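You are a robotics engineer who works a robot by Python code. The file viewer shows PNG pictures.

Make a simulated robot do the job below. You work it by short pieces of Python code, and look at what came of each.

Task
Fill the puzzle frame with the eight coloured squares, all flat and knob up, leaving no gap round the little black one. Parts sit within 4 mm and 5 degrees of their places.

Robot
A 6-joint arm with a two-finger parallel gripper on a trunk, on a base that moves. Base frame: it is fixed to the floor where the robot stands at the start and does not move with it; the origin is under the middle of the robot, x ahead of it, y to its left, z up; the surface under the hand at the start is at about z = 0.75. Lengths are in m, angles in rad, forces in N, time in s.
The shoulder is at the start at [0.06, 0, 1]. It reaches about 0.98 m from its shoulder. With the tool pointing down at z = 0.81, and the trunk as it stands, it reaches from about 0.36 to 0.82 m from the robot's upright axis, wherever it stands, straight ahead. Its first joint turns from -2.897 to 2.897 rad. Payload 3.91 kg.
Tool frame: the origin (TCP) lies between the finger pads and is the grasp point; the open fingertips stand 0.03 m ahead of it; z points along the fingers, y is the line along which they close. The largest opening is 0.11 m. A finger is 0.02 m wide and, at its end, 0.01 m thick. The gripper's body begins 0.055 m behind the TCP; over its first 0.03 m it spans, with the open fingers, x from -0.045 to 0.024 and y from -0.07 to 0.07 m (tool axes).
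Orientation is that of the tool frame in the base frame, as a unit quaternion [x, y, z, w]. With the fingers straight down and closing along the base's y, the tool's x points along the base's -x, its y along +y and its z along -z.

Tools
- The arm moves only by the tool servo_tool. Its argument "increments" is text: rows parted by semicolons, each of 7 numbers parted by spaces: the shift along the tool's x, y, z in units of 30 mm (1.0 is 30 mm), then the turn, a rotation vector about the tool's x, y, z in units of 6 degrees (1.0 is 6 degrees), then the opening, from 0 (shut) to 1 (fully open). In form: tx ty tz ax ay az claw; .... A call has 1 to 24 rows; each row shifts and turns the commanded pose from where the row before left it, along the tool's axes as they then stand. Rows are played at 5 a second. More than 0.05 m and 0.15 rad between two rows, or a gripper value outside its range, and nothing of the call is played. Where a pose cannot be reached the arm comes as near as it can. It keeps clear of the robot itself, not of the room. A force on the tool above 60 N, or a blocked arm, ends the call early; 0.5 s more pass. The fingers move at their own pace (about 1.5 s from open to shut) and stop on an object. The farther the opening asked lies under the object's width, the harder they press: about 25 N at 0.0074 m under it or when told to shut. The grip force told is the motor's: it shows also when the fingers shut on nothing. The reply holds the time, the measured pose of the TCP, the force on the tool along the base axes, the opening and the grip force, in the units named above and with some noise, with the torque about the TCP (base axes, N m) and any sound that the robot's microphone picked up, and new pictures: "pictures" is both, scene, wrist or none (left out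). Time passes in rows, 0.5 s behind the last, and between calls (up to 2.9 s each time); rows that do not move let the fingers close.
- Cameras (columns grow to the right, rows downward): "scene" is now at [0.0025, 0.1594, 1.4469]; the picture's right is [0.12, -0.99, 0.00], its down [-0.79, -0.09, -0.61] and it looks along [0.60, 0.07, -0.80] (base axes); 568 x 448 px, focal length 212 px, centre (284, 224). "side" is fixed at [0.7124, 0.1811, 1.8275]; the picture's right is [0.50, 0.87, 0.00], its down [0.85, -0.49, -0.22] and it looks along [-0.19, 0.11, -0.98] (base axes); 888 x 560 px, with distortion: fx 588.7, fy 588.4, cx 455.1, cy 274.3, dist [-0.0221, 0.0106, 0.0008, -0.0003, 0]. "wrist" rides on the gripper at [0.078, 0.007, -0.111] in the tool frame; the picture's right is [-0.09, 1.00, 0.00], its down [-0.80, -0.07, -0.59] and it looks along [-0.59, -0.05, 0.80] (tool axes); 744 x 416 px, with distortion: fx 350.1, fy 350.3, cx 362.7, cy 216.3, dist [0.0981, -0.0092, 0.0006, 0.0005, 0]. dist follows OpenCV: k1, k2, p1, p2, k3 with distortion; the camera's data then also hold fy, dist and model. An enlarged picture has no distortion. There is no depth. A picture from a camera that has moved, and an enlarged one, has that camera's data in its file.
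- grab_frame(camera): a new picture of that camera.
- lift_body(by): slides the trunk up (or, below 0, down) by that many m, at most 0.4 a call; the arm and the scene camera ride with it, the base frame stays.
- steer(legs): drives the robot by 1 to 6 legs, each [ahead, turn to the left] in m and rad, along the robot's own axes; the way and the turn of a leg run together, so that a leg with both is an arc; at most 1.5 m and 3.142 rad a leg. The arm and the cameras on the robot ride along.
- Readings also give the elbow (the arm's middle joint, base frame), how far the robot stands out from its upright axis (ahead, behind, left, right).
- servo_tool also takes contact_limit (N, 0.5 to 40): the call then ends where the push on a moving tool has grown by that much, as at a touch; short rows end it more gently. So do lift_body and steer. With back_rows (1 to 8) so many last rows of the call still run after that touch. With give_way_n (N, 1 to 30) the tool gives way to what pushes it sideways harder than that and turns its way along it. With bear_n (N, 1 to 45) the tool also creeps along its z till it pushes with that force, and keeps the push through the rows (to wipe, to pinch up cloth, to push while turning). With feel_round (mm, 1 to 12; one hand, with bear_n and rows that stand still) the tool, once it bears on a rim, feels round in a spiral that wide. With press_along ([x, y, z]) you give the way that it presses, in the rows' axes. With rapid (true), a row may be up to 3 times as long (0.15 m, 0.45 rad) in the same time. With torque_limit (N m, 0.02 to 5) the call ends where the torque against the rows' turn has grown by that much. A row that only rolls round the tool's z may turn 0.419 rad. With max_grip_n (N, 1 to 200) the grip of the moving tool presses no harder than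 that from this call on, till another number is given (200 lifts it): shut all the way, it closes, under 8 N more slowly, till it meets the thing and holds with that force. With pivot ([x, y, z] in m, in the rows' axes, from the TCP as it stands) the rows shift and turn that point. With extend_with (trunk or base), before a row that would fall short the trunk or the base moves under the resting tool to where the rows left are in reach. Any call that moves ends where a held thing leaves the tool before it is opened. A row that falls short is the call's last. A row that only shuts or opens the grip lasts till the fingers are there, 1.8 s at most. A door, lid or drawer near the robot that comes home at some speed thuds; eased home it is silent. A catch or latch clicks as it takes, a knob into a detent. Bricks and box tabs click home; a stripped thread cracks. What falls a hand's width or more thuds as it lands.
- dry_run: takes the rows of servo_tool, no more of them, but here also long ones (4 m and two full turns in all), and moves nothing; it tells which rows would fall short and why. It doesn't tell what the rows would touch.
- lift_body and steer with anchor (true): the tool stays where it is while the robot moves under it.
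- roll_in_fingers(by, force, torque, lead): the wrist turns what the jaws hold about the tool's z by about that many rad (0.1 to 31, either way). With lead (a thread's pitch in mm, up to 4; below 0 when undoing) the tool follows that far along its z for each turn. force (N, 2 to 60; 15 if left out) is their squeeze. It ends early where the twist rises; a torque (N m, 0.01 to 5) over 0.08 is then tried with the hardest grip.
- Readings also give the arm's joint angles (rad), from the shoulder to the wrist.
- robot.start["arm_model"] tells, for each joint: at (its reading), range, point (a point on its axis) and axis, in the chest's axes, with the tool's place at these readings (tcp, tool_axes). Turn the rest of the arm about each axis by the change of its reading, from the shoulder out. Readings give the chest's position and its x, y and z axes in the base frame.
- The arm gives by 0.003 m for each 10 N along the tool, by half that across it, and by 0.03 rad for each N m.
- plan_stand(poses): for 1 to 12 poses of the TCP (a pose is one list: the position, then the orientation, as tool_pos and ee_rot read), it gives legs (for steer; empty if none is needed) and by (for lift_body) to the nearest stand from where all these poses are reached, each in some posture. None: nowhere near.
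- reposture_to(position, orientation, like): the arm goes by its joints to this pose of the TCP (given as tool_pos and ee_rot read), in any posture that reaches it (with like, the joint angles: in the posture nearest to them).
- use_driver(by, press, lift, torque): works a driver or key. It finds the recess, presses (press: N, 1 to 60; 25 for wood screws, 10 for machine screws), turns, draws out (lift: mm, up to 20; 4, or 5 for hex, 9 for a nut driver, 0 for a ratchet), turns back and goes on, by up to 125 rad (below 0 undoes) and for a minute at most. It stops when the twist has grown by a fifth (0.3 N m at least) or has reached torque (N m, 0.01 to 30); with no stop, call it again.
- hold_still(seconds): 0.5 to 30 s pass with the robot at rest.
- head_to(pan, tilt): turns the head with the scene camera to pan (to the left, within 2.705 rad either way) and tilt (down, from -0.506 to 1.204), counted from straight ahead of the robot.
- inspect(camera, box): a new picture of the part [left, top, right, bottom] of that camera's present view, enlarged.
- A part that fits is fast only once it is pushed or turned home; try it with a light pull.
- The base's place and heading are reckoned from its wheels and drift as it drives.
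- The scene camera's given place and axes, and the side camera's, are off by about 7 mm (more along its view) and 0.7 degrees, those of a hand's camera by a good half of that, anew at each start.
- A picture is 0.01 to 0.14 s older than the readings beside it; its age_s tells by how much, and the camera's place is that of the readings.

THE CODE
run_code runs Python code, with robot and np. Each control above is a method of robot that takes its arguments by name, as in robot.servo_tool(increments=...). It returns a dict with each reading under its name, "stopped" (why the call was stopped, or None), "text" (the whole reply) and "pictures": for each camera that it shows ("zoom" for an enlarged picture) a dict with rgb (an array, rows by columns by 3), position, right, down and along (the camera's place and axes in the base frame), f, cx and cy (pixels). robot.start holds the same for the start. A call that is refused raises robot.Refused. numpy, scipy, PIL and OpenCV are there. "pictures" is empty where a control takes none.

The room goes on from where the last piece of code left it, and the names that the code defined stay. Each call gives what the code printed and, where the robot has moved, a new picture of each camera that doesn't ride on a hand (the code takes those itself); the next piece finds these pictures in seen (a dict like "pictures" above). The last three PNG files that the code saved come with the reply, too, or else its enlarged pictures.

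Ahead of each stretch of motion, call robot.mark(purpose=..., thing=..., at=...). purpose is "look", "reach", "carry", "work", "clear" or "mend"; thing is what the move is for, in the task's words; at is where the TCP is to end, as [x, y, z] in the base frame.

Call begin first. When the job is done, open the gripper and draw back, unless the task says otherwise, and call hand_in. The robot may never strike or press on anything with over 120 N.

Request:
begin()

```text
The code runs in /workdir/runs/start0.
clock: 0.0
tool_pos: [0.3797, 0.2005, 1.0967]
ee_rot: [0.0, 1.0, 0.0, 0.0]
ft_force: [-0.1, 0.9, 0.6]
torque: [-0.02, 0.04, -0.02]
finger_gap: 0.1099
gripper_force: 0.0
joint angles: [-0.562, -0.047, 0.0, 1.991, 0.0, 1.197, 0.562]
elbow: [0.0769, 0.0069, 1.4016]
trunk travel left (down, up): [-0.425, 0.185]
robot x, y, heading: [-0.0004, 0.0007, -0.001]
stands out: [0.433, 0.26, 0.271, 0.263]
chest position: [0.0015, -0.0001, 0.9996]
chest axes: [[1.0, 0.0, 0.0], [0.0, 1.0, 0.0], [0.0, 0.0, 1.0]]
head pan, tilt: [0.117, 0.92]
at 0 s; pictures: scene, side
```

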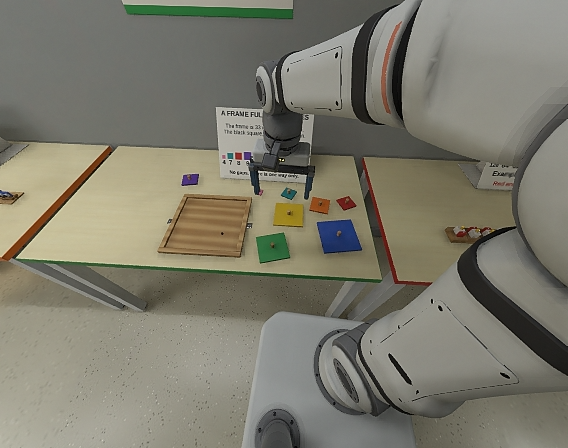

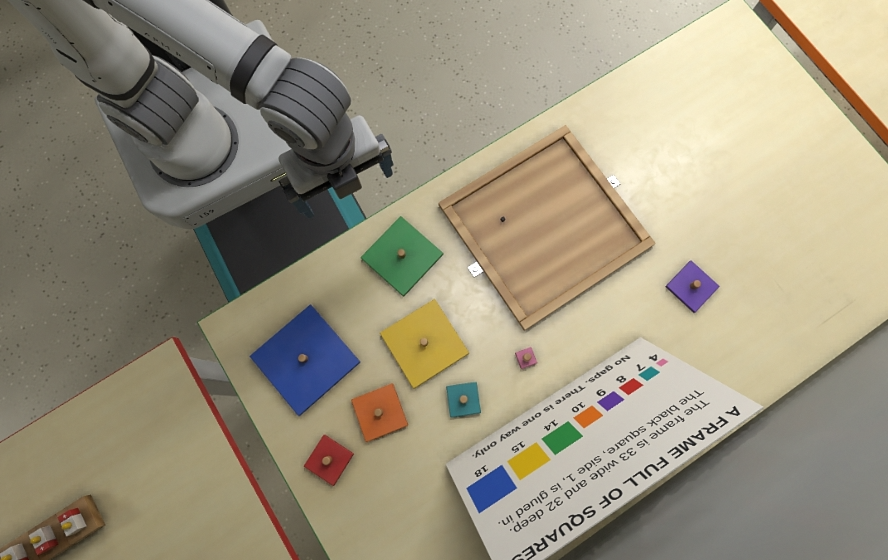

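```python
import numpy as np, cv2
from PIL import Image
print(robot.start.keys())
for k,v in robot.start['pictures'].items():
    print(k,{a:b for a,b in v.items() if a!='rgb'})
print(robot.start['arm_model'])
def save(p,name):
    Image.fromarray(np.asarray(p['rgb']).astype(np.uint8)).save(name)
r=robot.inspect(camera='side',box=[430,110,670,340]); z1=r['pictures']['zoom']; save(z1,'a.png'); print({a:b for a,b in z1.items() if a!='rgb'}, z1['rgb'].shape)
r=robot.inspect(camera='side',box=[430,320,780,560]); z2=r['pictures']['zoom']; save(z2,'b.png')
r=robot.inspect(camera='scene',box=[140,90,380,280]); z3=r['pictures']['zoom']; save(z3,'c.png')
print(r['text'])
```

```text
dict_keys(['stopped', 'text', 'clock', 'tool_pos', 'ee_rot', 'ft_force', 'torque', 'finger_gap', 'gripper_force', 'joint angles', 'elbow', 'trunk travel left (down, up)', 'robot x, y, heading', 'stands out', 'chest position', 'chest axes', 'head pan, tilt', 'pictures', 'arm_model'])
scene {'position': array([0.0025, 0.1594, 1.4469]), 'right': array([ 0.1169, -0.9931,  0.    ]), 'down': array([-0.7897, -0.093 , -0.6065]), 'along': array([ 0.6023,  0.0709, -0.7951]), 'f': 211.7, 'cx': 284.0, 'cy': 224.0, 'age_s': 0.026}
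wrist {'position': array([0.3018, 0.2074, 1.2068]), 'right': array([8.850e-02, 9.961e-01, 1.000e-04]), 'down': array([ 0.8009, -0.0712,  0.5947]), 'along': array([ 0.5923, -0.0526, -0.804 ]), 'f': 350.1, 'cx': 362.7, 'cy': 216.3, 'fy': 350.3, 'dist': array([ 0.0981, -0.0092,  0.0006,  0.0005,  0.    ]), 'model': 'radial', 'age_s': 0.021}
side {'position': array([0.7124, 0.1811, 1.8275]), 'right': array([0.4988, 0.8667, 0.    ]), 'down': array([ 0.8452, -0.4864, -0.2217]), 'along': array([-0.1921,  0.1106, -0.9751]), 'f': 588.7, 'cx': 455.1, 'cy': 274.3, 'fy': 588.4, 'dist': array([-0.0221,  0.0106,  0.0008, -0.0003,  0.    ]), 'model': 'radial', 'age_s': 0.06}
{'at': [-0.5613, -0.0466, 0.0, 1.99142, 0.0, 1.19677, 0.56147], 'range': [[-2.86234, 2.86234], [-1.46608, 2.05949], [0.0, 0.0], [0.03491, 2.56563], [-2.86234, 2.86234], [-2.00713, 2.00713], [-3.00197, 3.00197]], 'point': [[0.06, 0.0, -0.1598], [0.06, 0.0, 0.0002], [0.0552, -0.003, 0.12], [0.0762, 0.0101, 0.4015], [0.1812, 0.0762, 0.3934], [0.3794, 0.2008, 0.3015], [0.3794, 0.2008, 0.2315]], 'axis': [[0.0, 0.0, -1.0], [-0.5323, 0.8465, 0.0], [0.0, 0.0, 0.0], [-0.5323, 0.8465, 0.0], [0.788, 0.4955, -0.3653], [-0.5323, 0.8465, 0.0], [0.0001, 0.0001, -1.0]], 'slides': [False, False, False, False, False, False, False], 'tcp': [0.3794, 0.2009, 0.0965], 'tool_axes': [[-1.0, 0.0, -0.0001], [0.0, 1.0, 0.0001], [0.0001, 0.0001, -1.0]]}
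{'position': array([0.7124, 0.1811, 1.8275]), 'right': array([0.4988, 0.8667, 0.    ]), 'down': array([ 0.8452, -0.4864, -0.2217]), 'along': array([-0.1921,  0.1106, -0.9751]), 'f': 1432.1, 'cx': 211.8, 'cy': 402.0, 'age_s': 0.06} (562, 888, 3)
2.36 times; it has an f, cx and cy of its own
at 0 s; pictures: a.png, b.png, c.png
```

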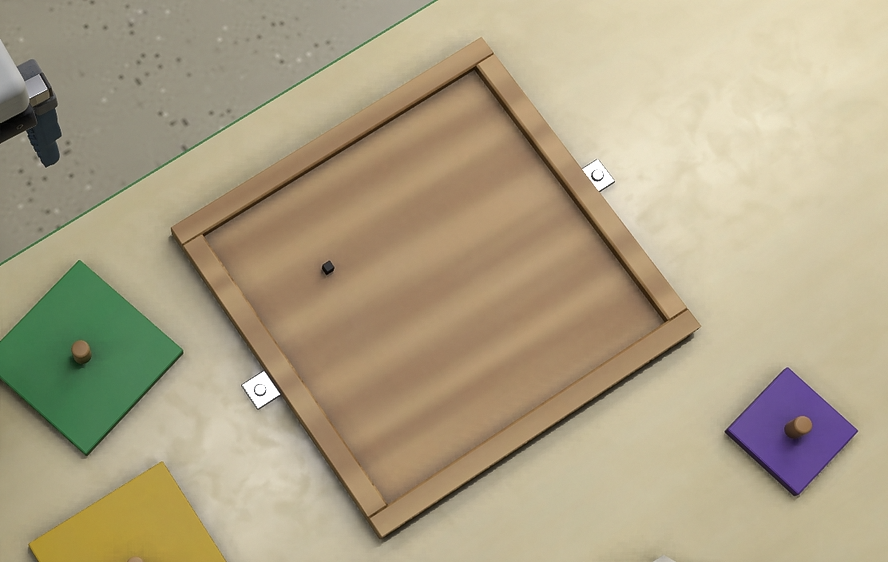

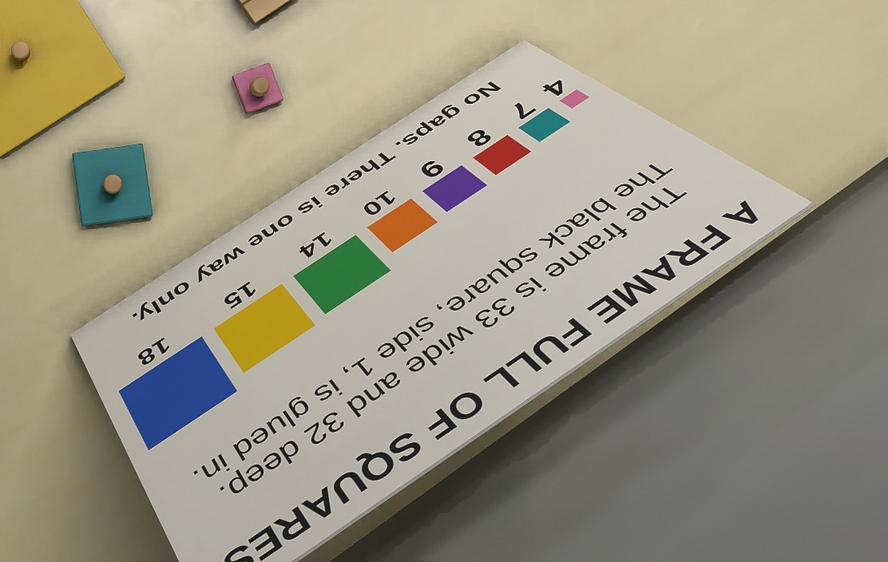

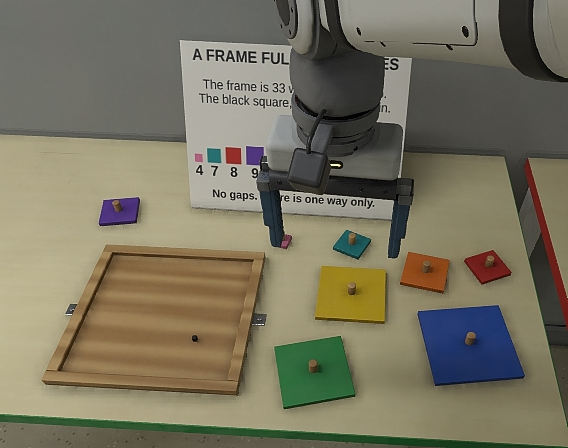

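```python
r=robot.grab_frame(camera='wrist'); w0=r['pictures']['wrist']; save(w0,'a.png')
r=robot.inspect(camera='side',box=[240,200,560,500]); z4=r['pictures']['zoom']; save(z4,'b.png'); print({a:b for a,b in z4.items() if a!='rgb'})
r=robot.inspect(camera='scene',box=[150,180,260,265]); z5=r['pictures']['zoom']; save(z5,'c.png'); print({a:b for a,b in z5.items() if a!='rgb'})
```

```text
{'position': array([0.7124, 0.1811, 1.8275]), 'right': array([0.4988, 0.8667, 0.    ]), 'down': array([ 0.8452, -0.4864, -0.2217]), 'along': array([-0.1921,  0.1106, -0.9751]), 'f': 1098.3, 'cx': 547.2, 'cy': 139.2, 'age_s': 0.06}
{'position': array([0.0025, 0.1594, 1.4469]), 'right': array([ 0.1169, -0.9931,  0.    ]), 'down': array([-0.7897, -0.093 , -0.6065]), 'along': array([ 0.6023,  0.0709, -0.7951]), 'f': 1093.0, 'cx': 691.9, 'cy': 231.7, 'age_s': 0.026}
at 0 s; pictures: a.png, b.png, c.png
```

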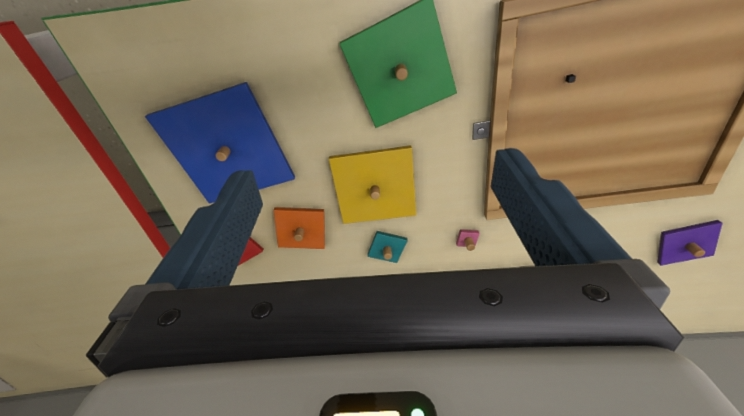

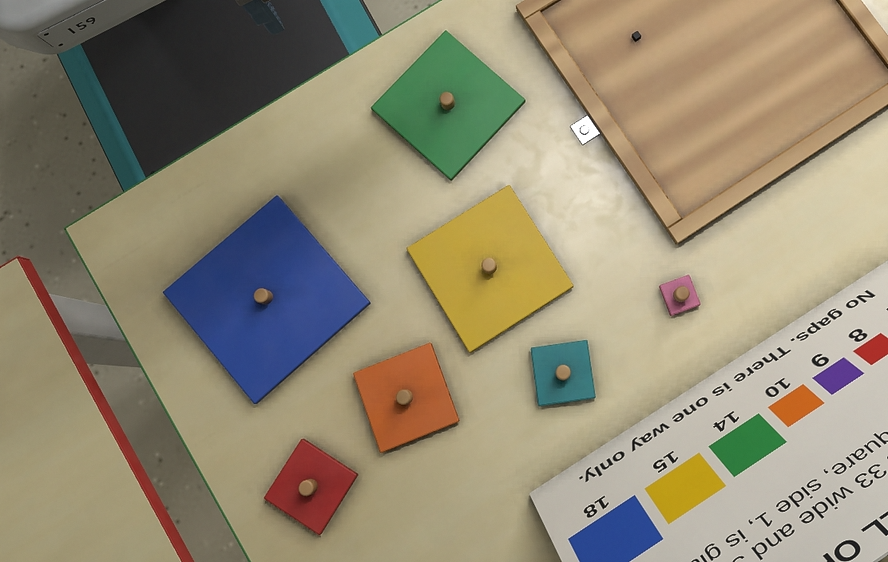

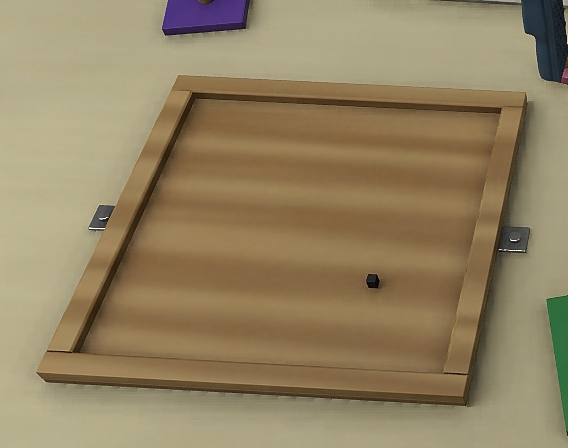

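```python
def zoom(cam,cx,cy,w=None):
    W,H={'side':(888,560),'scene':(568,448),'wrist':(744,416)}[cam]
    w=w or W/6; h=w*H/W
    l=int(round(min(max(cx-w/2,0),W-w))); t=int(round(min(max(cy-h/2,0),H-h)))
    return robot.inspect(camera=cam,box=[l,t,int(l+w),int(t+h)])['pictures']['zoom']
sidepx={'green':(402,256),'blue':(305,360),'yellow':(424,343),'orange':(379,412),'red':(329,460),'teal':(463,400),'pink':(526,358),'purple':(693,286)}
ZS={}
for k,(x,y) in sidepx.items():
    ZS[k]=zoom('side',x,y,200 if k=='blue' else 160)
FS={}
for k,(x,y) in {'nr':(470,213),'nl':(565,137),'fl':(643,240),'fr':(526,318)}.items():
    FS[k]=zoom('side',x,y)
def montage(ps,name,cols=2,scale=1):
    ims=[np.asarray(p['rgb'] if isinstance(p,dict) else p).astype(np.uint8) for p in ps]
    h=max(i.shape[0] for i in ims); w=max(i.shape[1] for i in ims)
    rows=(len(ims)+cols-1)//cols
    M=np.zeros((rows*h,cols*w,3),np.uint8)
    for n,i in enumerate(ims):
        M[(n//cols)*h:(n//cols)*h+i.shape[0],(n%cols)*w:(n%cols)*w+i.shape[1]]=i
    if scale!=1: M=cv2.resize(M,None,fx=scale,fy=scale,interpolation=cv2.INTER_AREA)
    Image.fromarray(M).save(name)
montage(list(ZS.values())[:4],'a.png'); montage(list(ZS.values())[4:],'b.png'); montage(list(FS.values()),'c.png')
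for k,p in {**ZS,**FS}.items(): print(k,p['f'],p['cx'],p['cy'],p['rgb'].shape)
```

```text
green 3263.2 738.9 383.0 (562, 888, 3)
blue 2601.1 1109.3 -99.0 (562, 888, 3)
yellow 3264.8 616.5 -100.5 (562, 888, 3)
orange 3258.0 866.3 -482.9 (562, 888, 3)
red 3249.7 1142.4 -747.6 (562, 888, 3)
teal 3259.7 399.9 -416.2 (562, 888, 3)
pink 3259.7 50.1 -183.3 (562, 888, 3)
purple 3232.9 -868.9 217.3 (562, 888, 3)
nr 3527.0 354.4 651.9 (562, 888, 3)
nl 3511.2 -214.5 1106.5 (562, 888, 3)
fl 3503.4 -678.6 489.5 (562, 888, 3)
fr 3527.0 18.3 21.7 (562, 888, 3)
at 0 s; pictures: a.png, b.png, c.png
```

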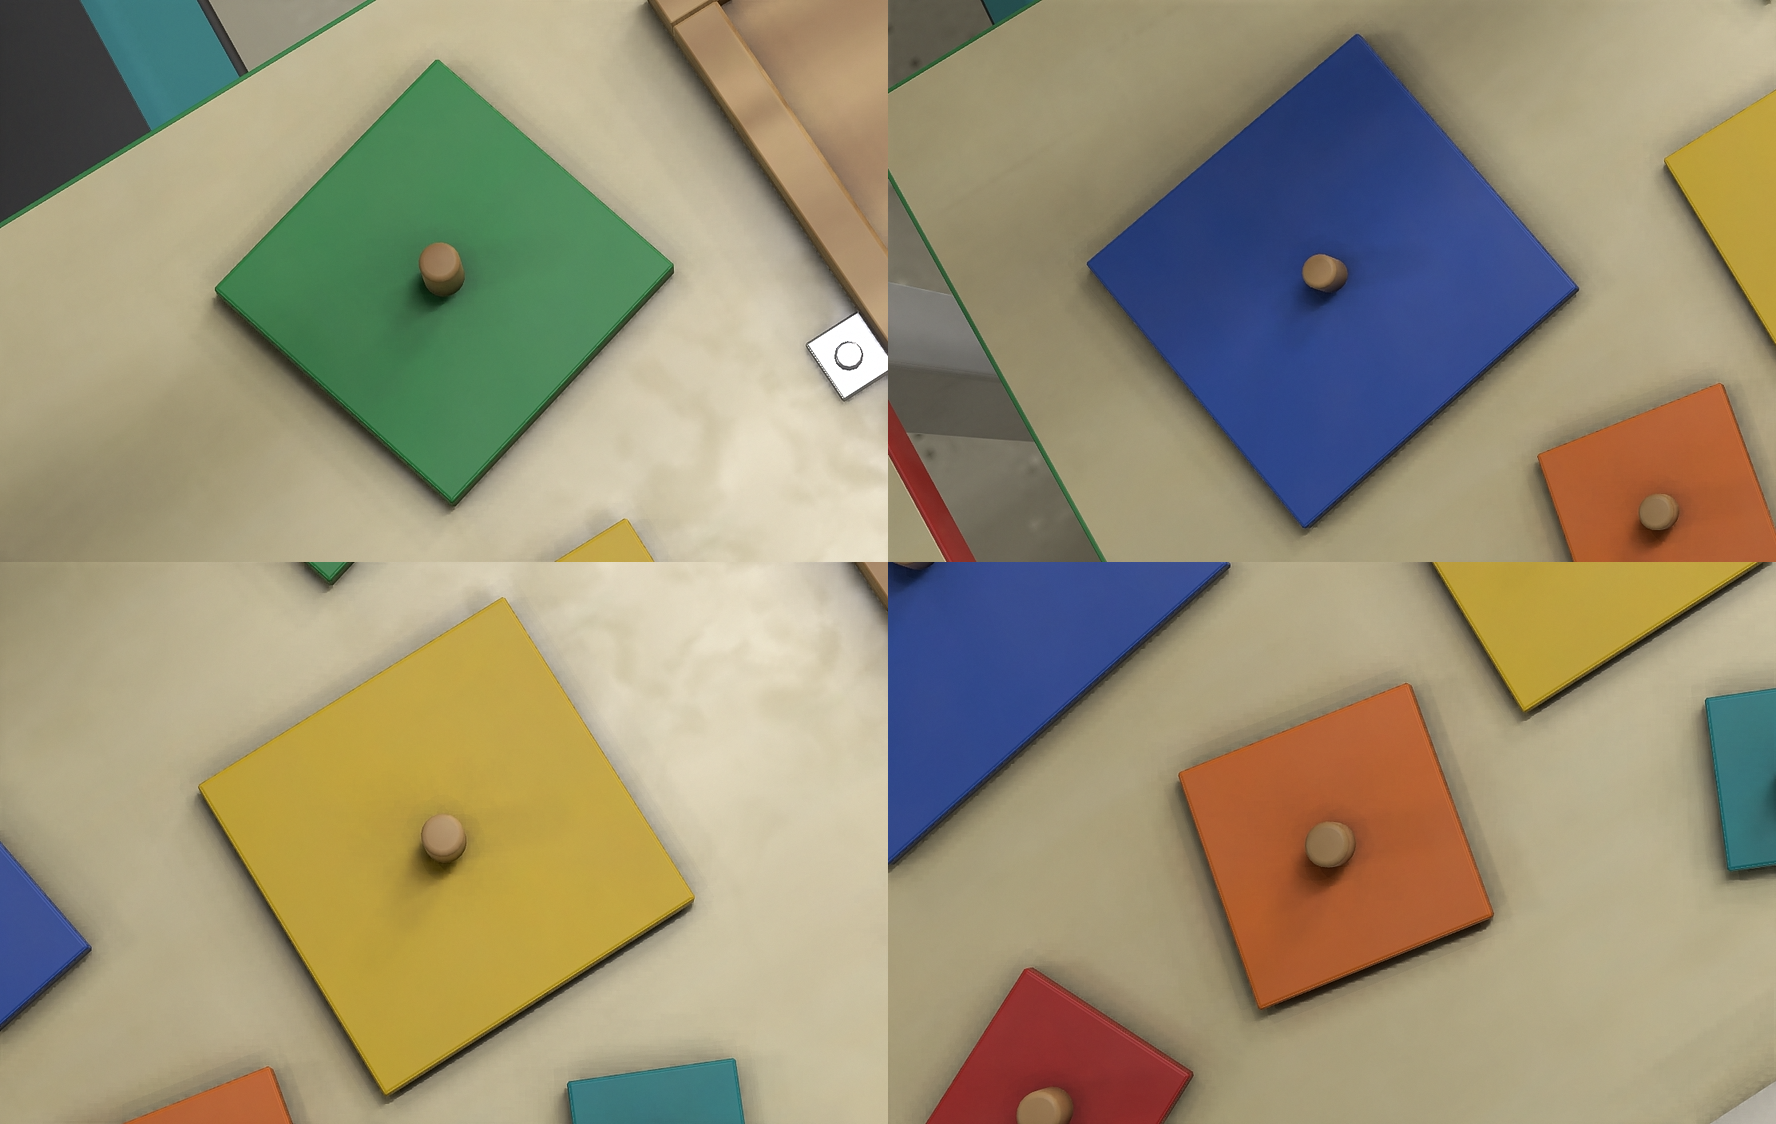

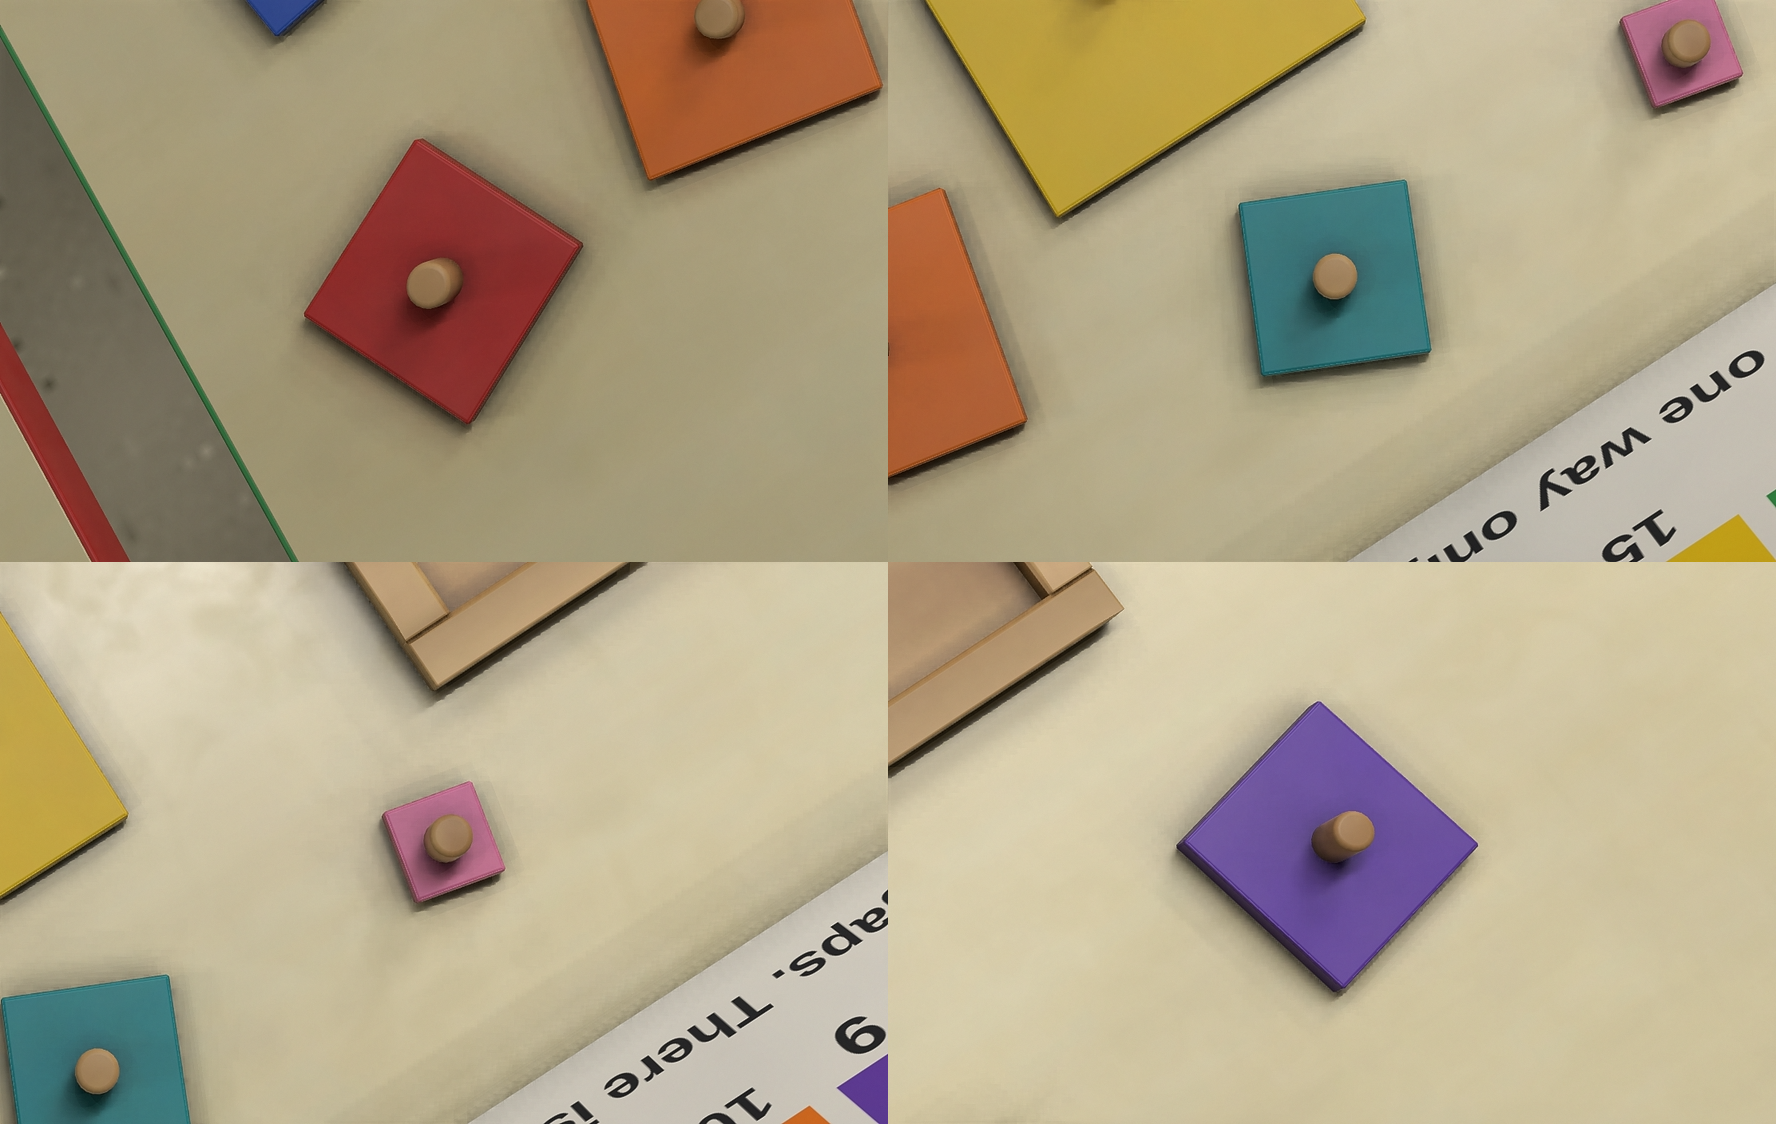

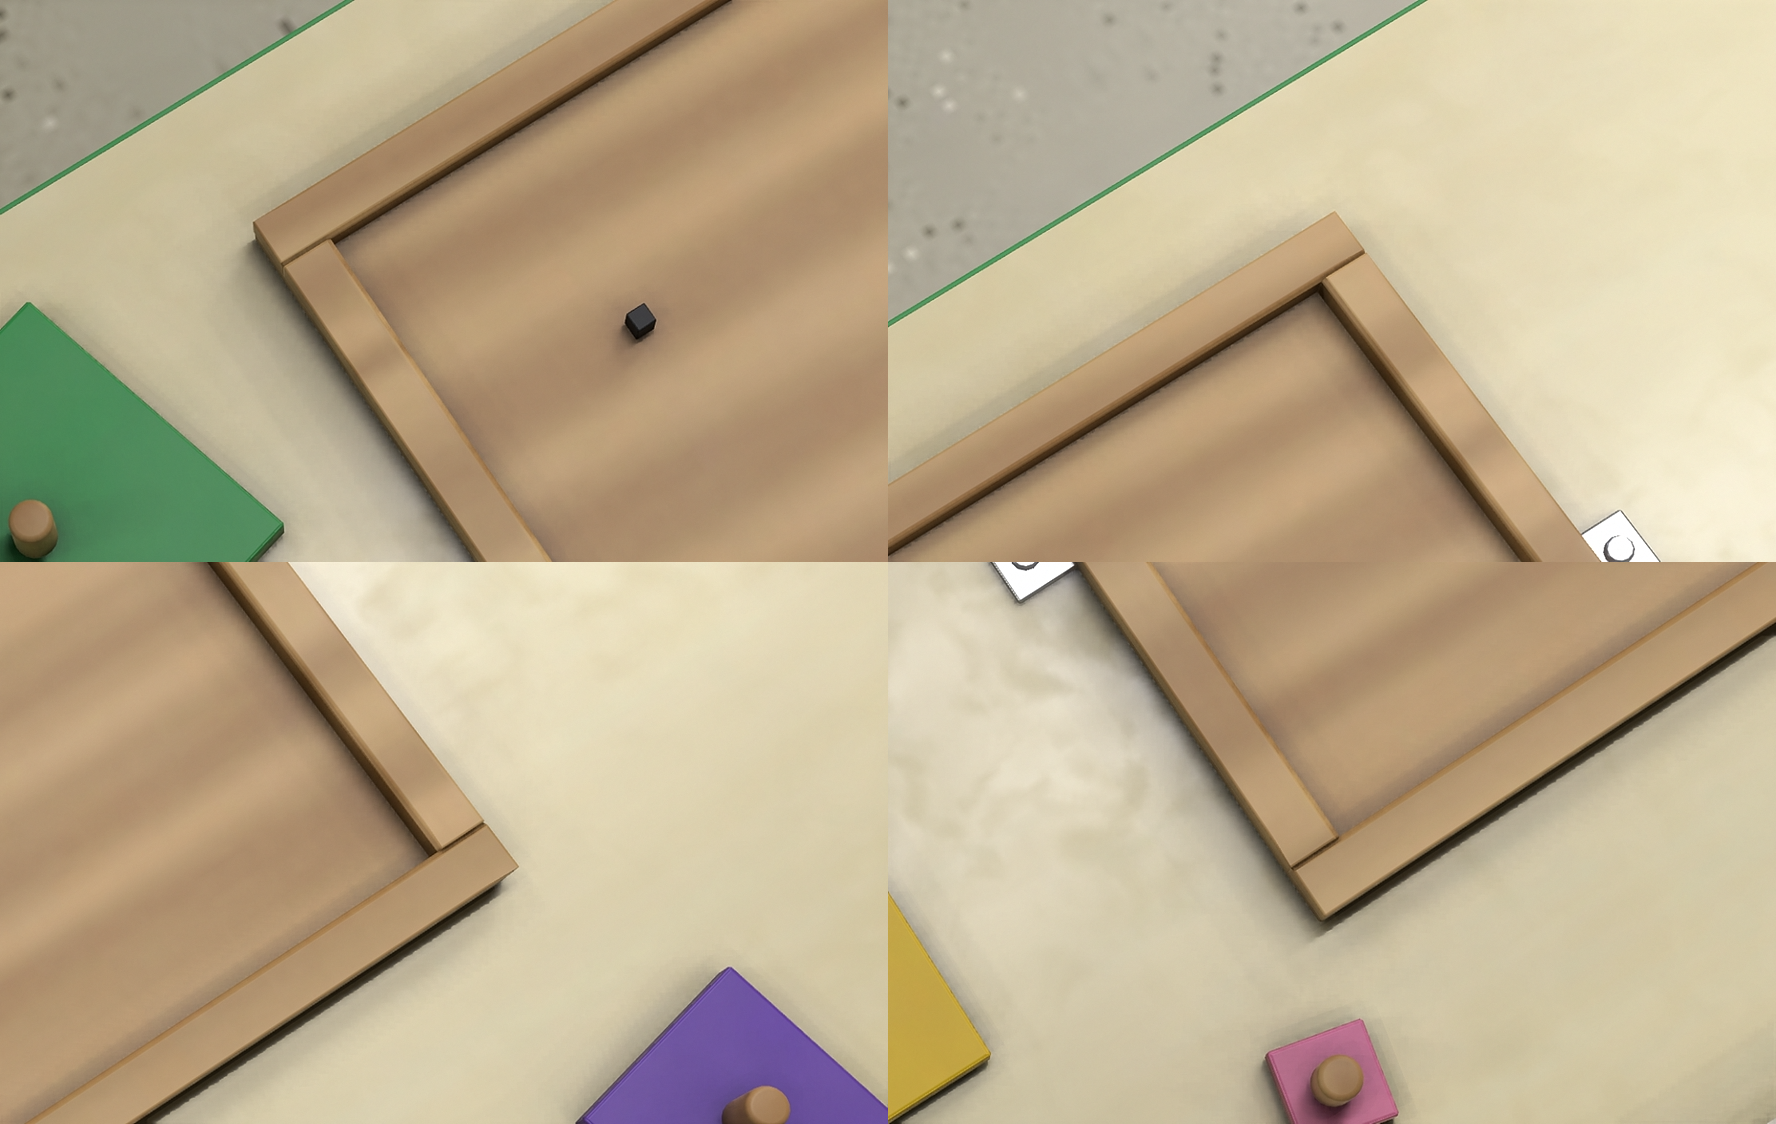

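```python
def ray(p,u,v):
    if 'dist' in p and p.get('dist') is not None:
        K=np.array([[p['f'],0,p['cx']],[0,p.get('fy',p['f']),p['cy']],[0,0,1]])
        x,y=cv2.undistortPoints(np.array([[[u,v]]],float),K,np.array(p['dist']))[0,0]
    else:
        x=(u-p['cx'])/p['f']; y=(v-p['cy'])/p['f']
    return x*np.array(p['right'])+y*np.array(p['down'])+np.array(p['along'])
def bp(p,u,v,z):
    d=ray(p,u,v); o=np.array(p['position']); return o+d*(z-o[2])/d[2]
N={'blue':18,'yellow':15,'green':14,'orange':10,'purple':9,'red':8,'teal':7,'pink':4}
C0={'green':[(437,59),(674,266),(453,501),(215,288)],
'blue':[(469,34),(690,289),(416,527),(199,263)],
'yellow':[(504,35),(694,336),(386,532),(198,225)],
'orange':[(522,121),(605,352),(373,446),(290,212)],
'red':[(418,139),(581,246),(469,423),(304,315)],
'teal':[(351,204),(519,180),(543,351),(374,375)],
'pink':[(383,252),(472,219),(505,308),(416,340)],
'purple':[(431,139),(590,282),(453,427),(293,283)]}
for k,c in C0.items():
    P=np.array([bp(ZS[k],u,v,0.758) for u,v in c])
    s=[np.linalg.norm(P[i]-P[(i+1)%4]) for i in range(4)]
    a=[(np.degrees(np.arctan2(*(P[i]-P[(i+1)%4])[[1,0]]))+45)%90-45 for i in range(4)]
    print(k,P.mean(0).round(4),np.round(s,4),round(np.mean(s)/N[k],5),np.round(a,1))
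Fi={'nr':(332,239),'nl':(433,278),'fl':(441,289),'fr':(450,276)}
Fo={'nr':(253,222),'nl':(447,211),'fl':(518,305),'fr':(435,356)}
for F in (Fi,Fo):
    P=np.array([bp(FS[k],*F[k],0.764) for k in F]); print(P.round(4),[np.linalg.norm(P[i]-P[(i+1)%4]).round(4) for i in range(4)],[((np.degrees(np.arctan2(*(P[i]-P[(i+1)%4])[[1,0]]))+45)%90-45).round(2) for i in range(4)])
print(bp(FS['nr'],641,318,0.762))
scenepx={'green':(273,248),'blue':(339,236),'yellow':(289,214),'orange':(320,205),'red':(346,203),'teal':(289,193),'purple':(190,179)}
ZC={k:zoom('scene',x,y) for k,(x,y) in scenepx.items()}
ZC['frame']=z5
montage(list(ZC.values()),'a.png',cols=3)
ZW={k:zoom('wrist',x,y,w) for k,(x,y,w) in {'green':(400,65,250),'blue':(220,145,250),'yellow':(370,200,250),'frame':(600,110,400)}.items()}
montage(list(ZW.values()),'b.png',cols=2)
```

```text
green [0.4201 0.2345 0.758 ] [0.1101 0.1093 0.11   0.1096] 0.00784 [18.1 17.9 18.3 18. ]
blue [ 0.5021 -0.0114  0.758 ] [0.1425 0.1421 0.1415 0.1417] 0.00788 [12.4 11.7 12.2 12.1]
yellow [0.5844 0.1902 0.758 ] [0.1178 0.1176 0.1176 0.1184] 0.00786 [2.2 2.3 2.7 2.4]
orange [0.6522 0.0614 0.758 ] [0.0776 0.0783 0.078  0.0792] 0.00783 [-8.7 -8.3 -8.  -8.6]
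red [ 0.6795 -0.054   0.758 ] [0.0623 0.0623 0.0623 0.0629] 0.0078 [28.5 28.2 29.  28.2]
teal [0.707  0.2016 0.758 ] [0.0548 0.0543 0.0545 0.0541] 0.00777 [-21.9 -22.3 -22.1 -21.9]
pink [0.6999 0.3365 0.758 ] [0.0313 0.0305 0.031  0.0302] 0.00768 [ -9.8 -11.  -10.5 -10.4]
purple [0.7419 0.6748 0.758 ] [0.07   0.0709 0.0698 0.0716] 0.00784 [14.8 14.4 15.3 14.6]
[[0.3827 0.3627 0.764 ]
 [0.3672 0.625  0.764 ]
 [0.6228 0.6401 0.764 ]
 [0.6372 0.376  0.764 ]] [np.float64(0.2628), np.float64(0.2561), np.float64(0.2646), np.float64(0.2548)] [np.float64(3.39), np.float64(3.38), np.float64(3.11), np.float64(3.0)]
[[0.3653 0.3437 0.764 ]
 [0.3492 0.6418 0.764 ]
 [0.6393 0.6582 0.764 ]
 [0.6558 0.3593 0.764 ]] [np.float64(0.2985), np.float64(0.2905), np.float64(0.2994), np.float64(0.2909)] [np.float64(3.08), np.float64(3.24), np.float64(3.15), np.float64(3.07)]
[0.45378083 0.43468431 0.762     ]
at 0 s; pictures: a.png, b.png
```

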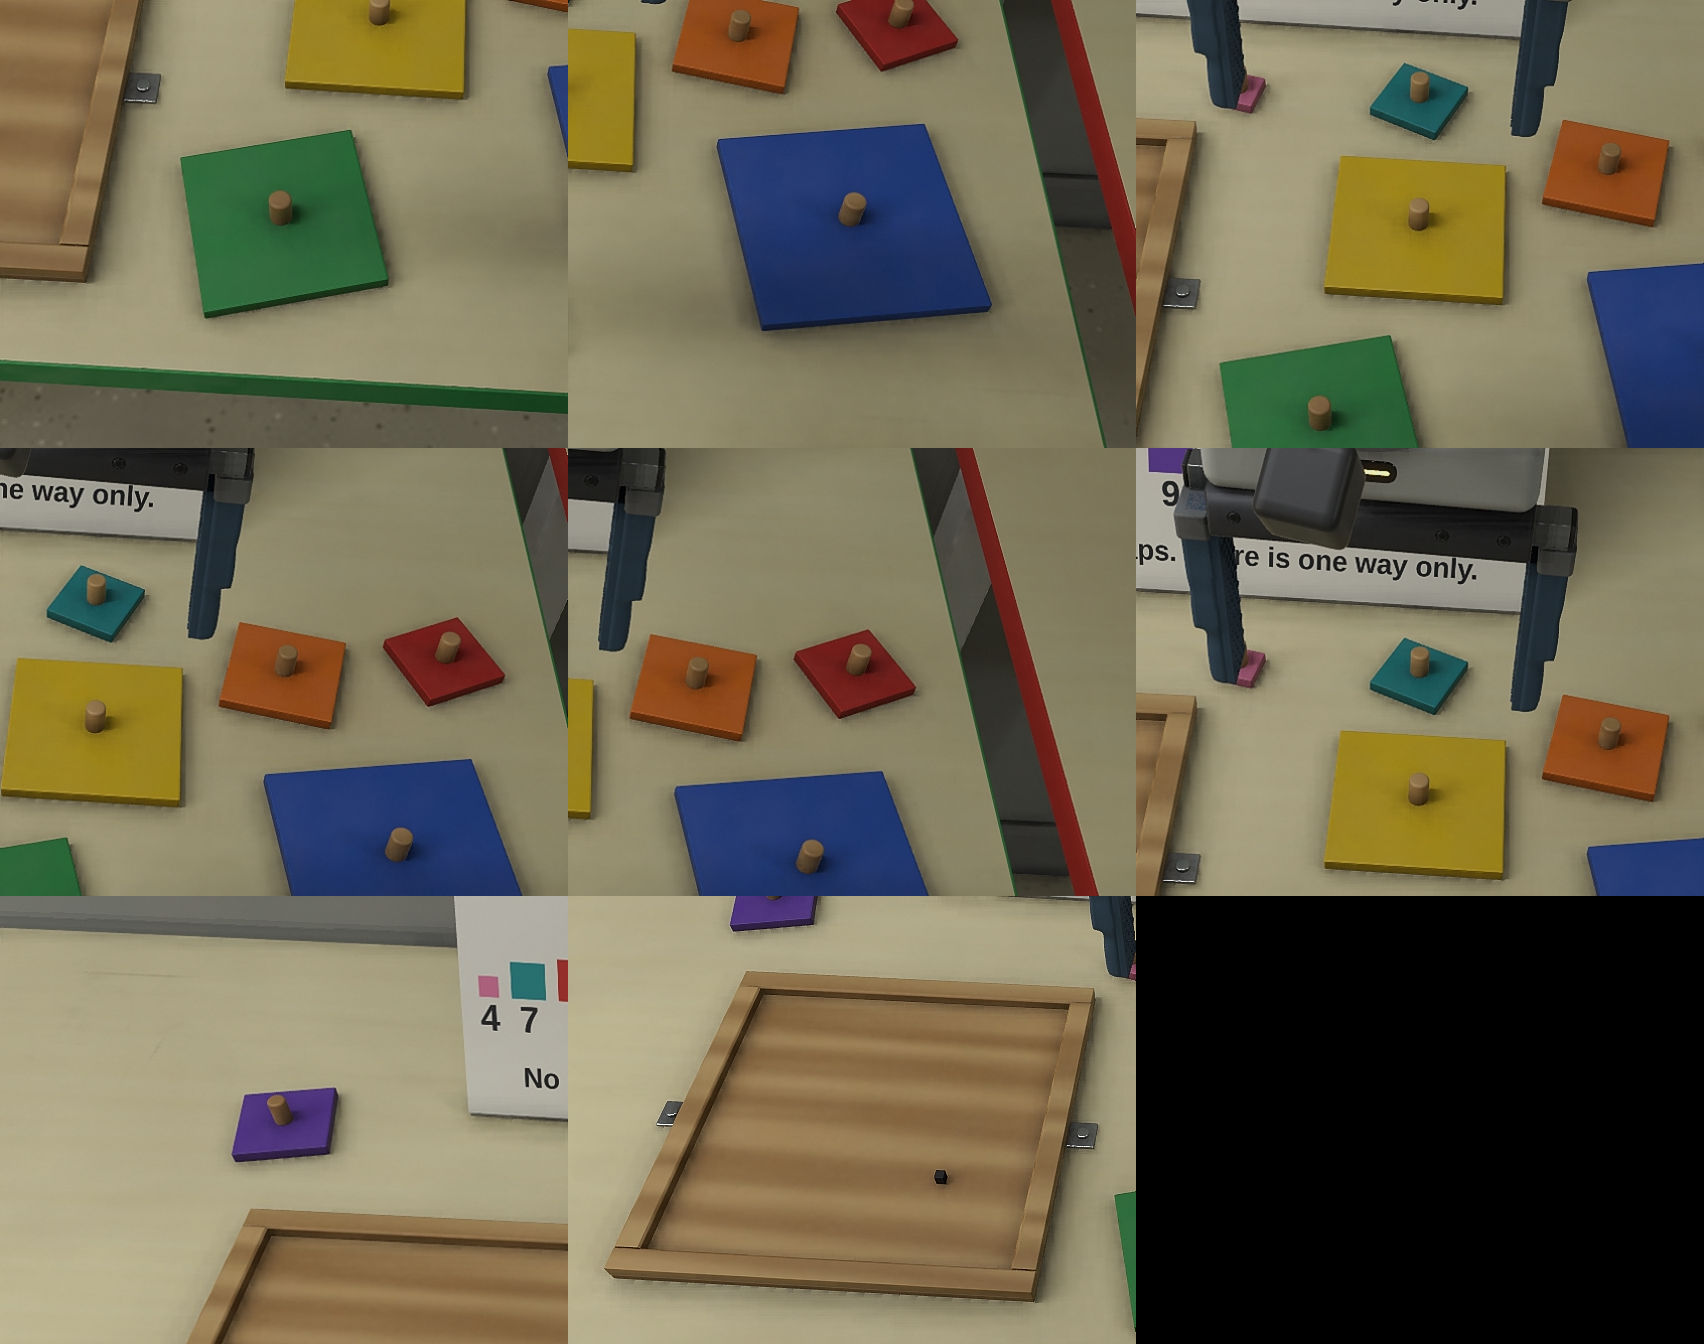

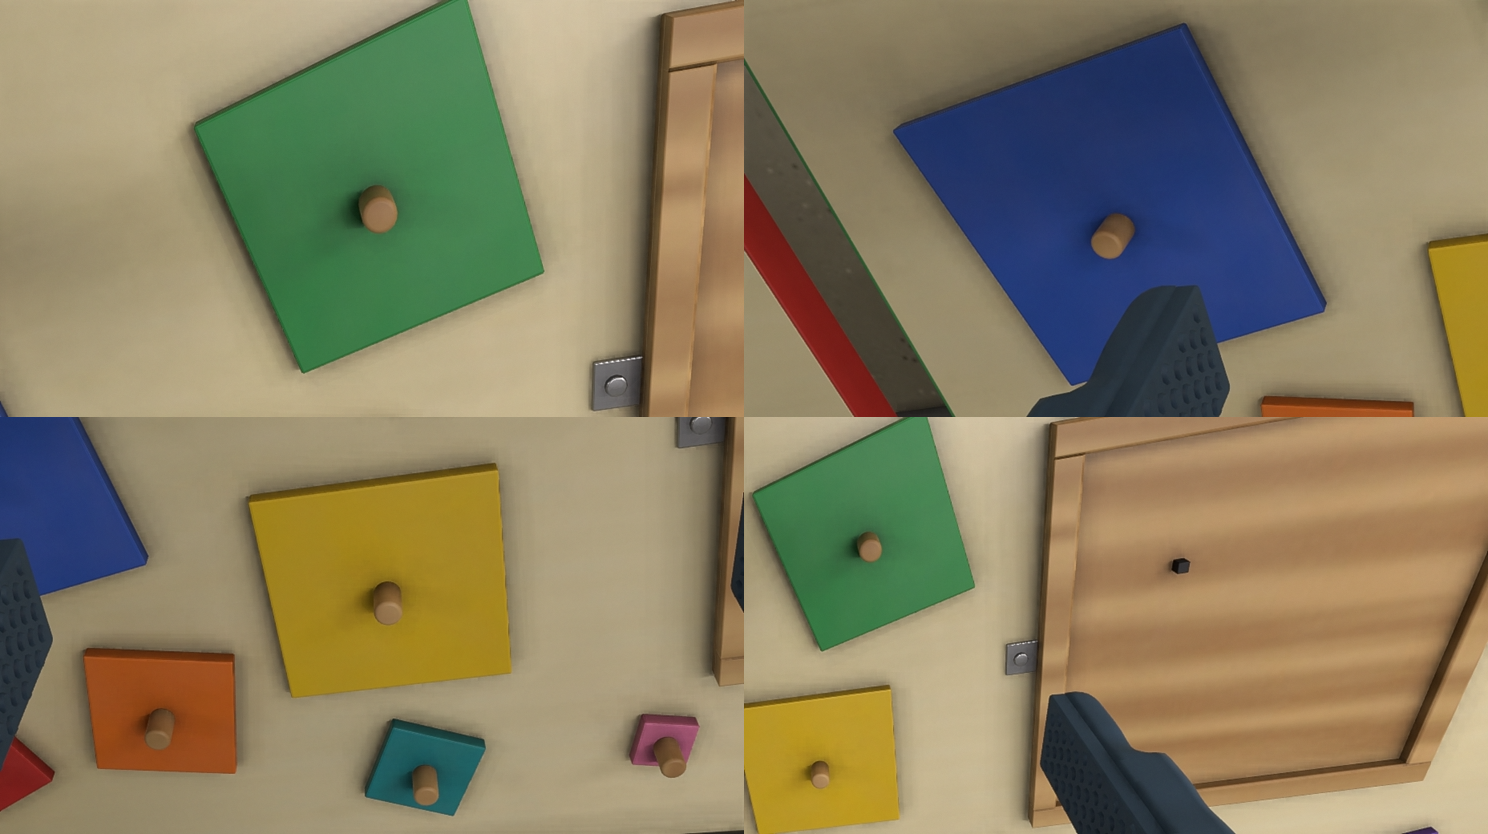

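```python
from scipy.spatial.transform import Rotation as Rot
def Rdown(yaw):
    return Rot.from_euler('z',yaw).as_matrix()@np.diag([-1.,1,-1])
def quat(yaw): return list(Rot.from_matrix(Rdown(yaw)).as_quat())
src={'green':(0.4201,0.2345,18.1),'blue':(0.5021,-0.0114,12.1),'yellow':(0.5844,0.1902,2.4),'orange':(0.6522,0.0614,-8.4),'red':(0.6795,-0.054,28.5),'teal':(0.707,0.2016,-22),'pink':(0.6999,0.3365,-10.4),'purple':(0.7419,0.6748,14.8)}
UV={'purple':(4.5,4.5),'orange':(14,5),'green':(26,7),'red':(4,13),'teal':(11.5,13.5),'pink':(17,12),'yellow':(7.5,24.5),'blue':(24,23)}
fc=np.array([0.5024,0.5008]); fa=np.radians(3.15)
def R2(a): return np.array([[np.cos(a),-np.sin(a)],[np.sin(a),np.cos(a)]])
tg={k:fc+R2(fa)@np.array([(v-16)*0.008,(u-16.5)*0.008]) for k,(u,v) in UV.items()}
print({k:v.round(3) for k,v in tg.items()})
poses=[[x,y,0.79]+quat(np.radians(a)) for k,(x,y,a) in src.items() if k not in('yellow',)]+[[*tg[k],0.79]+quat(fa) for k in ('blue','green','purple','yellow')]
poses=[[float(x) for x in p] for p in poses]
r=robot.plan_stand(poses=poses); print(r['text'])
r=robot.inspect(camera='side',box=[60,0,460,400]); save(r['pictures']['zoom'],'a.png'); zb=r['pictures']['zoom']
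r=robot.inspect(camera='scene',box=[200,230,470,448]); save(r['pictures']['zoom'],'b.png'); zb2=r['pictures']['zoom']
S0=robot.start['pictures']['side']; C00=robot.start['pictures']['scene']
for z in (0.15,0.3,0.5,0.7):
    print(z,[bp(S0,u,v,z)[:2].round(3) for u,v in [(195,230),(228,303),(345,190),(366,217),(185,225),(140,205),(98,100),(262,22)]])
print('legs',[bp(C00,u,v,0)[:2].round(3) for u,v in [(146,305),(138,312),(327,315),(345,318)]])
print('table',[bp(S0,u,v,0.75)[:2].round(3) for u,v in [(198,322),(740,0),(300,560)]])
```

```text
{'purple': array([0.416, 0.4  ]), 'orange': array([0.416, 0.476]), 'green': array([0.426, 0.573]), 'red': array([0.484, 0.4  ]), 'teal': array([0.485, 0.46 ]), 'pink': array([0.47 , 0.503]), 'yellow': array([0.574, 0.433]), 'blue': array([0.555, 0.564])}
legs: [[0.0, 1.326], [0.3092, 0.0], [0.0, -1.326]]
by: 0.0
0.15 [array([-0.123, -0.234]), array([ 0.127, -0.242]), array([-0.011,  0.213]), array([0.097, 0.228]), array([-0.153, -0.253]), array([-0.279, -0.346]), array([-0.672, -0.324]), array([-0.664,  0.247])]
0.3 [array([-0.048, -0.197]), array([ 0.18 , -0.204]), array([0.054, 0.21 ]), array([0.152, 0.224]), array([-0.075, -0.214]), array([-0.191, -0.299]), array([-0.548, -0.279]), array([-0.541,  0.241])]
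0.5 [array([ 0.051, -0.147]), array([ 0.249, -0.153]), array([0.14 , 0.207]), array([0.225, 0.218]), array([ 0.028, -0.163]), array([-0.072, -0.236]), array([-0.383, -0.219]), array([-0.377,  0.233])]
0.7 [array([ 0.151, -0.098]), array([ 0.319, -0.103]), array([0.226, 0.203]), array([0.298, 0.213]), array([ 0.131, -0.111]), array([ 0.046, -0.173]), array([-0.218, -0.159]), array([-0.213,  0.225])]
legs [array([0.318, 1.121]), array([0.27, 1.15]), array([ 0.395, -0.075]), array([ 0.39 , -0.189])]
table [array([ 0.341, -0.154]), array([0.284, 1.125]), array([ 0.8  , -0.173])]
at 0 s; pictures: scene, side, a.png, b.png
```

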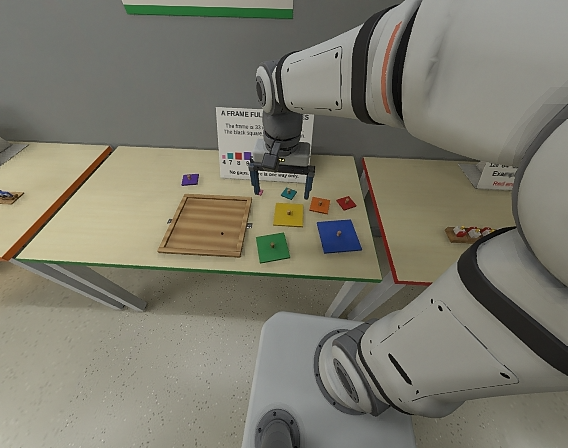

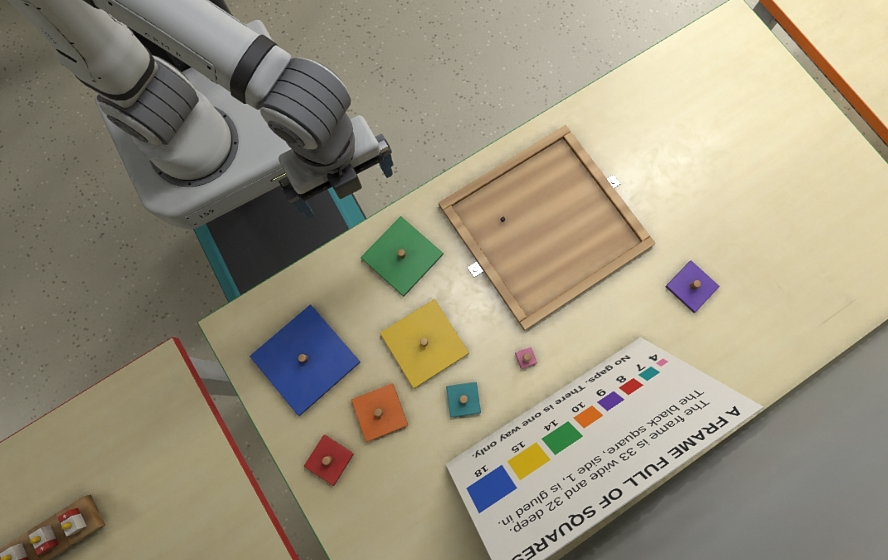

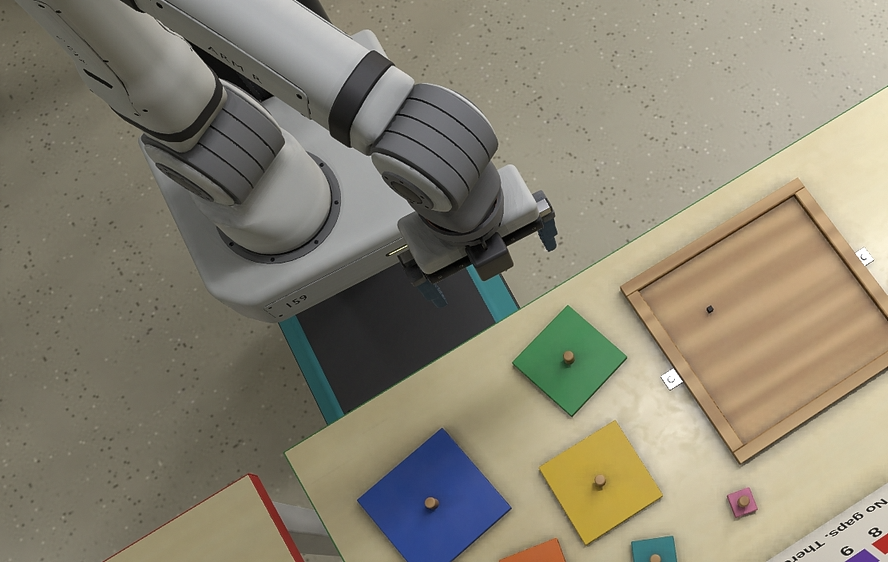

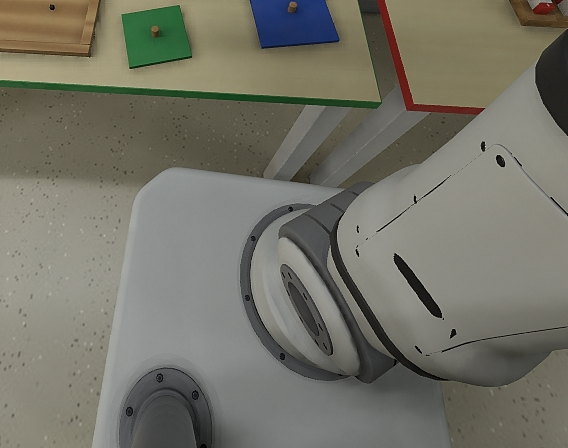

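```python
def proj(p,X):
    X=np.atleast_2d(X)-np.array(p['position'])
    z=X@np.array(p['along']); x=X@np.array(p['right'])/z; y=X@np.array(p['down'])/z
    if p.get('dist') is not None:
        k1,k2,p1,p2,k3=p['dist']; r2=x*x+y*y; f=1+k1*r2+k2*r2**2+k3*r2**3
        x,y=x*f+2*p1*x*y+p2*(r2+2*x*x), y*f+p1*(r2+2*y*y)+2*p2*x*y
    return np.c_[p['f']*x+p['cx'],p.get('fy',p['f'])*y+p['cy']]
for z in (0.78,0.8,0.84):
    print(z,'flange',proj(zb,[0.06,0,z]).round(),proj(zb2,[0.06,0,z]).round())
    print(' side',[bp(zb,u,v,z)[:2].round(3) for u,v in [(140,140),(207,288),(250,305),(400,240),(372,32),(385,55)]])
    print(' scene',[bp(zb2,u,v,z)[:2].round(3) for u,v in [(135,195),(168,168),(310,185),(93,445),(450,445)]])
print([bp(zb,u,v,0.75)[:2].round(3) for u,v in [(285,453),(520,308),(880,92)]])
print([bp(zb2,u,v,0.75)[:2].round(3) for u,v in [(0,81),(380,102)]])
print([bp(zb2,u,v,0.0)[:2].round(3) for u,v in [(264,177),(290,180)]])
r=robot.inspect(camera='side',box=[380,300,888,560]); zs=r['pictures']['zoom']
print('sign foot',[bp(S0,u,v,0.75).round(3) for u,v in [(446,466),(641,337)]],[bp(C00,u,v,0.75).round(3) for u,v in [(220,178),(311,183)]])
def tri(obs):
    A=np.zeros((3,3));b=np.zeros(3)
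    for p,u,v in obs:
        d=ray(p,u,v); d/=np.linalg.norm(d); M=np.eye(3)-np.outer(d,d); A+=M; b+=M@np.array(p['position'])
    return np.linalg.solve(A,b)
print('sign top left',tri([(S0,762,408),(C00,216,107)]))
print('green corner',tri([(ZS['green'],674,266),(ZC['green'],181,157),(ZW['green'],543,271)]))
```

```text
0.78 flange [[293. 218.]] [[309. 282.]]
 side [array([-0.156, -0.137]), array([ 0.095, -0.143]), array([ 0.146, -0.102]), array([0.162, 0.114]), array([-0.149,  0.221]), array([-0.106,  0.221])]
 scene [array([0.134, 0.238]), array([0.176, 0.196]), array([ 0.177, -0.009]), array([-0.114,  0.238]), array([-0.07 , -0.141])]
0.8 flange [[287. 212.]] [[313. 280.]]
 side [array([-0.139, -0.131]), array([ 0.106, -0.136]), array([ 0.157, -0.097]), array([0.173, 0.115]), array([-0.133,  0.22 ]), array([-0.09,  0.22])]
 scene [array([0.13 , 0.235]), array([0.171, 0.195]), array([ 0.171, -0.004]), array([-0.111,  0.236]), array([-0.068, -0.132])]
0.84 flange [[274. 199.]] [[321. 278.]]
 side [array([-0.106, -0.119]), array([ 0.13 , -0.124]), array([ 0.178, -0.086]), array([0.194, 0.117]), array([-0.1  ,  0.219]), array([-0.059,  0.219])]
 scene [array([0.122, 0.231]), array([0.16 , 0.193]), array([0.161, 0.006]), array([-0.104,  0.231]), array([-0.063, -0.114])]
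[array([ 0.342, -0.154]), array([0.319, 0.211]), array([0.289, 0.826])]
[array([0.292, 0.506]), array([ 0.33 , -0.141])]
[array([ 0.387, -0.064]), array([ 0.388, -0.144])]
sign foot [array([0.791, 0.118, 0.75 ]), array([0.773, 0.54 , 0.75 ])] [array([0.778, 0.571, 0.75 ]), array([0.795, 0.121, 0.75 ])]
sign top left [0.91603029 0.54962705 1.02448101]
green corner [0.45287691 0.31349122 0.75258978]
at 0 s; pictures: 035_zoom.png
```

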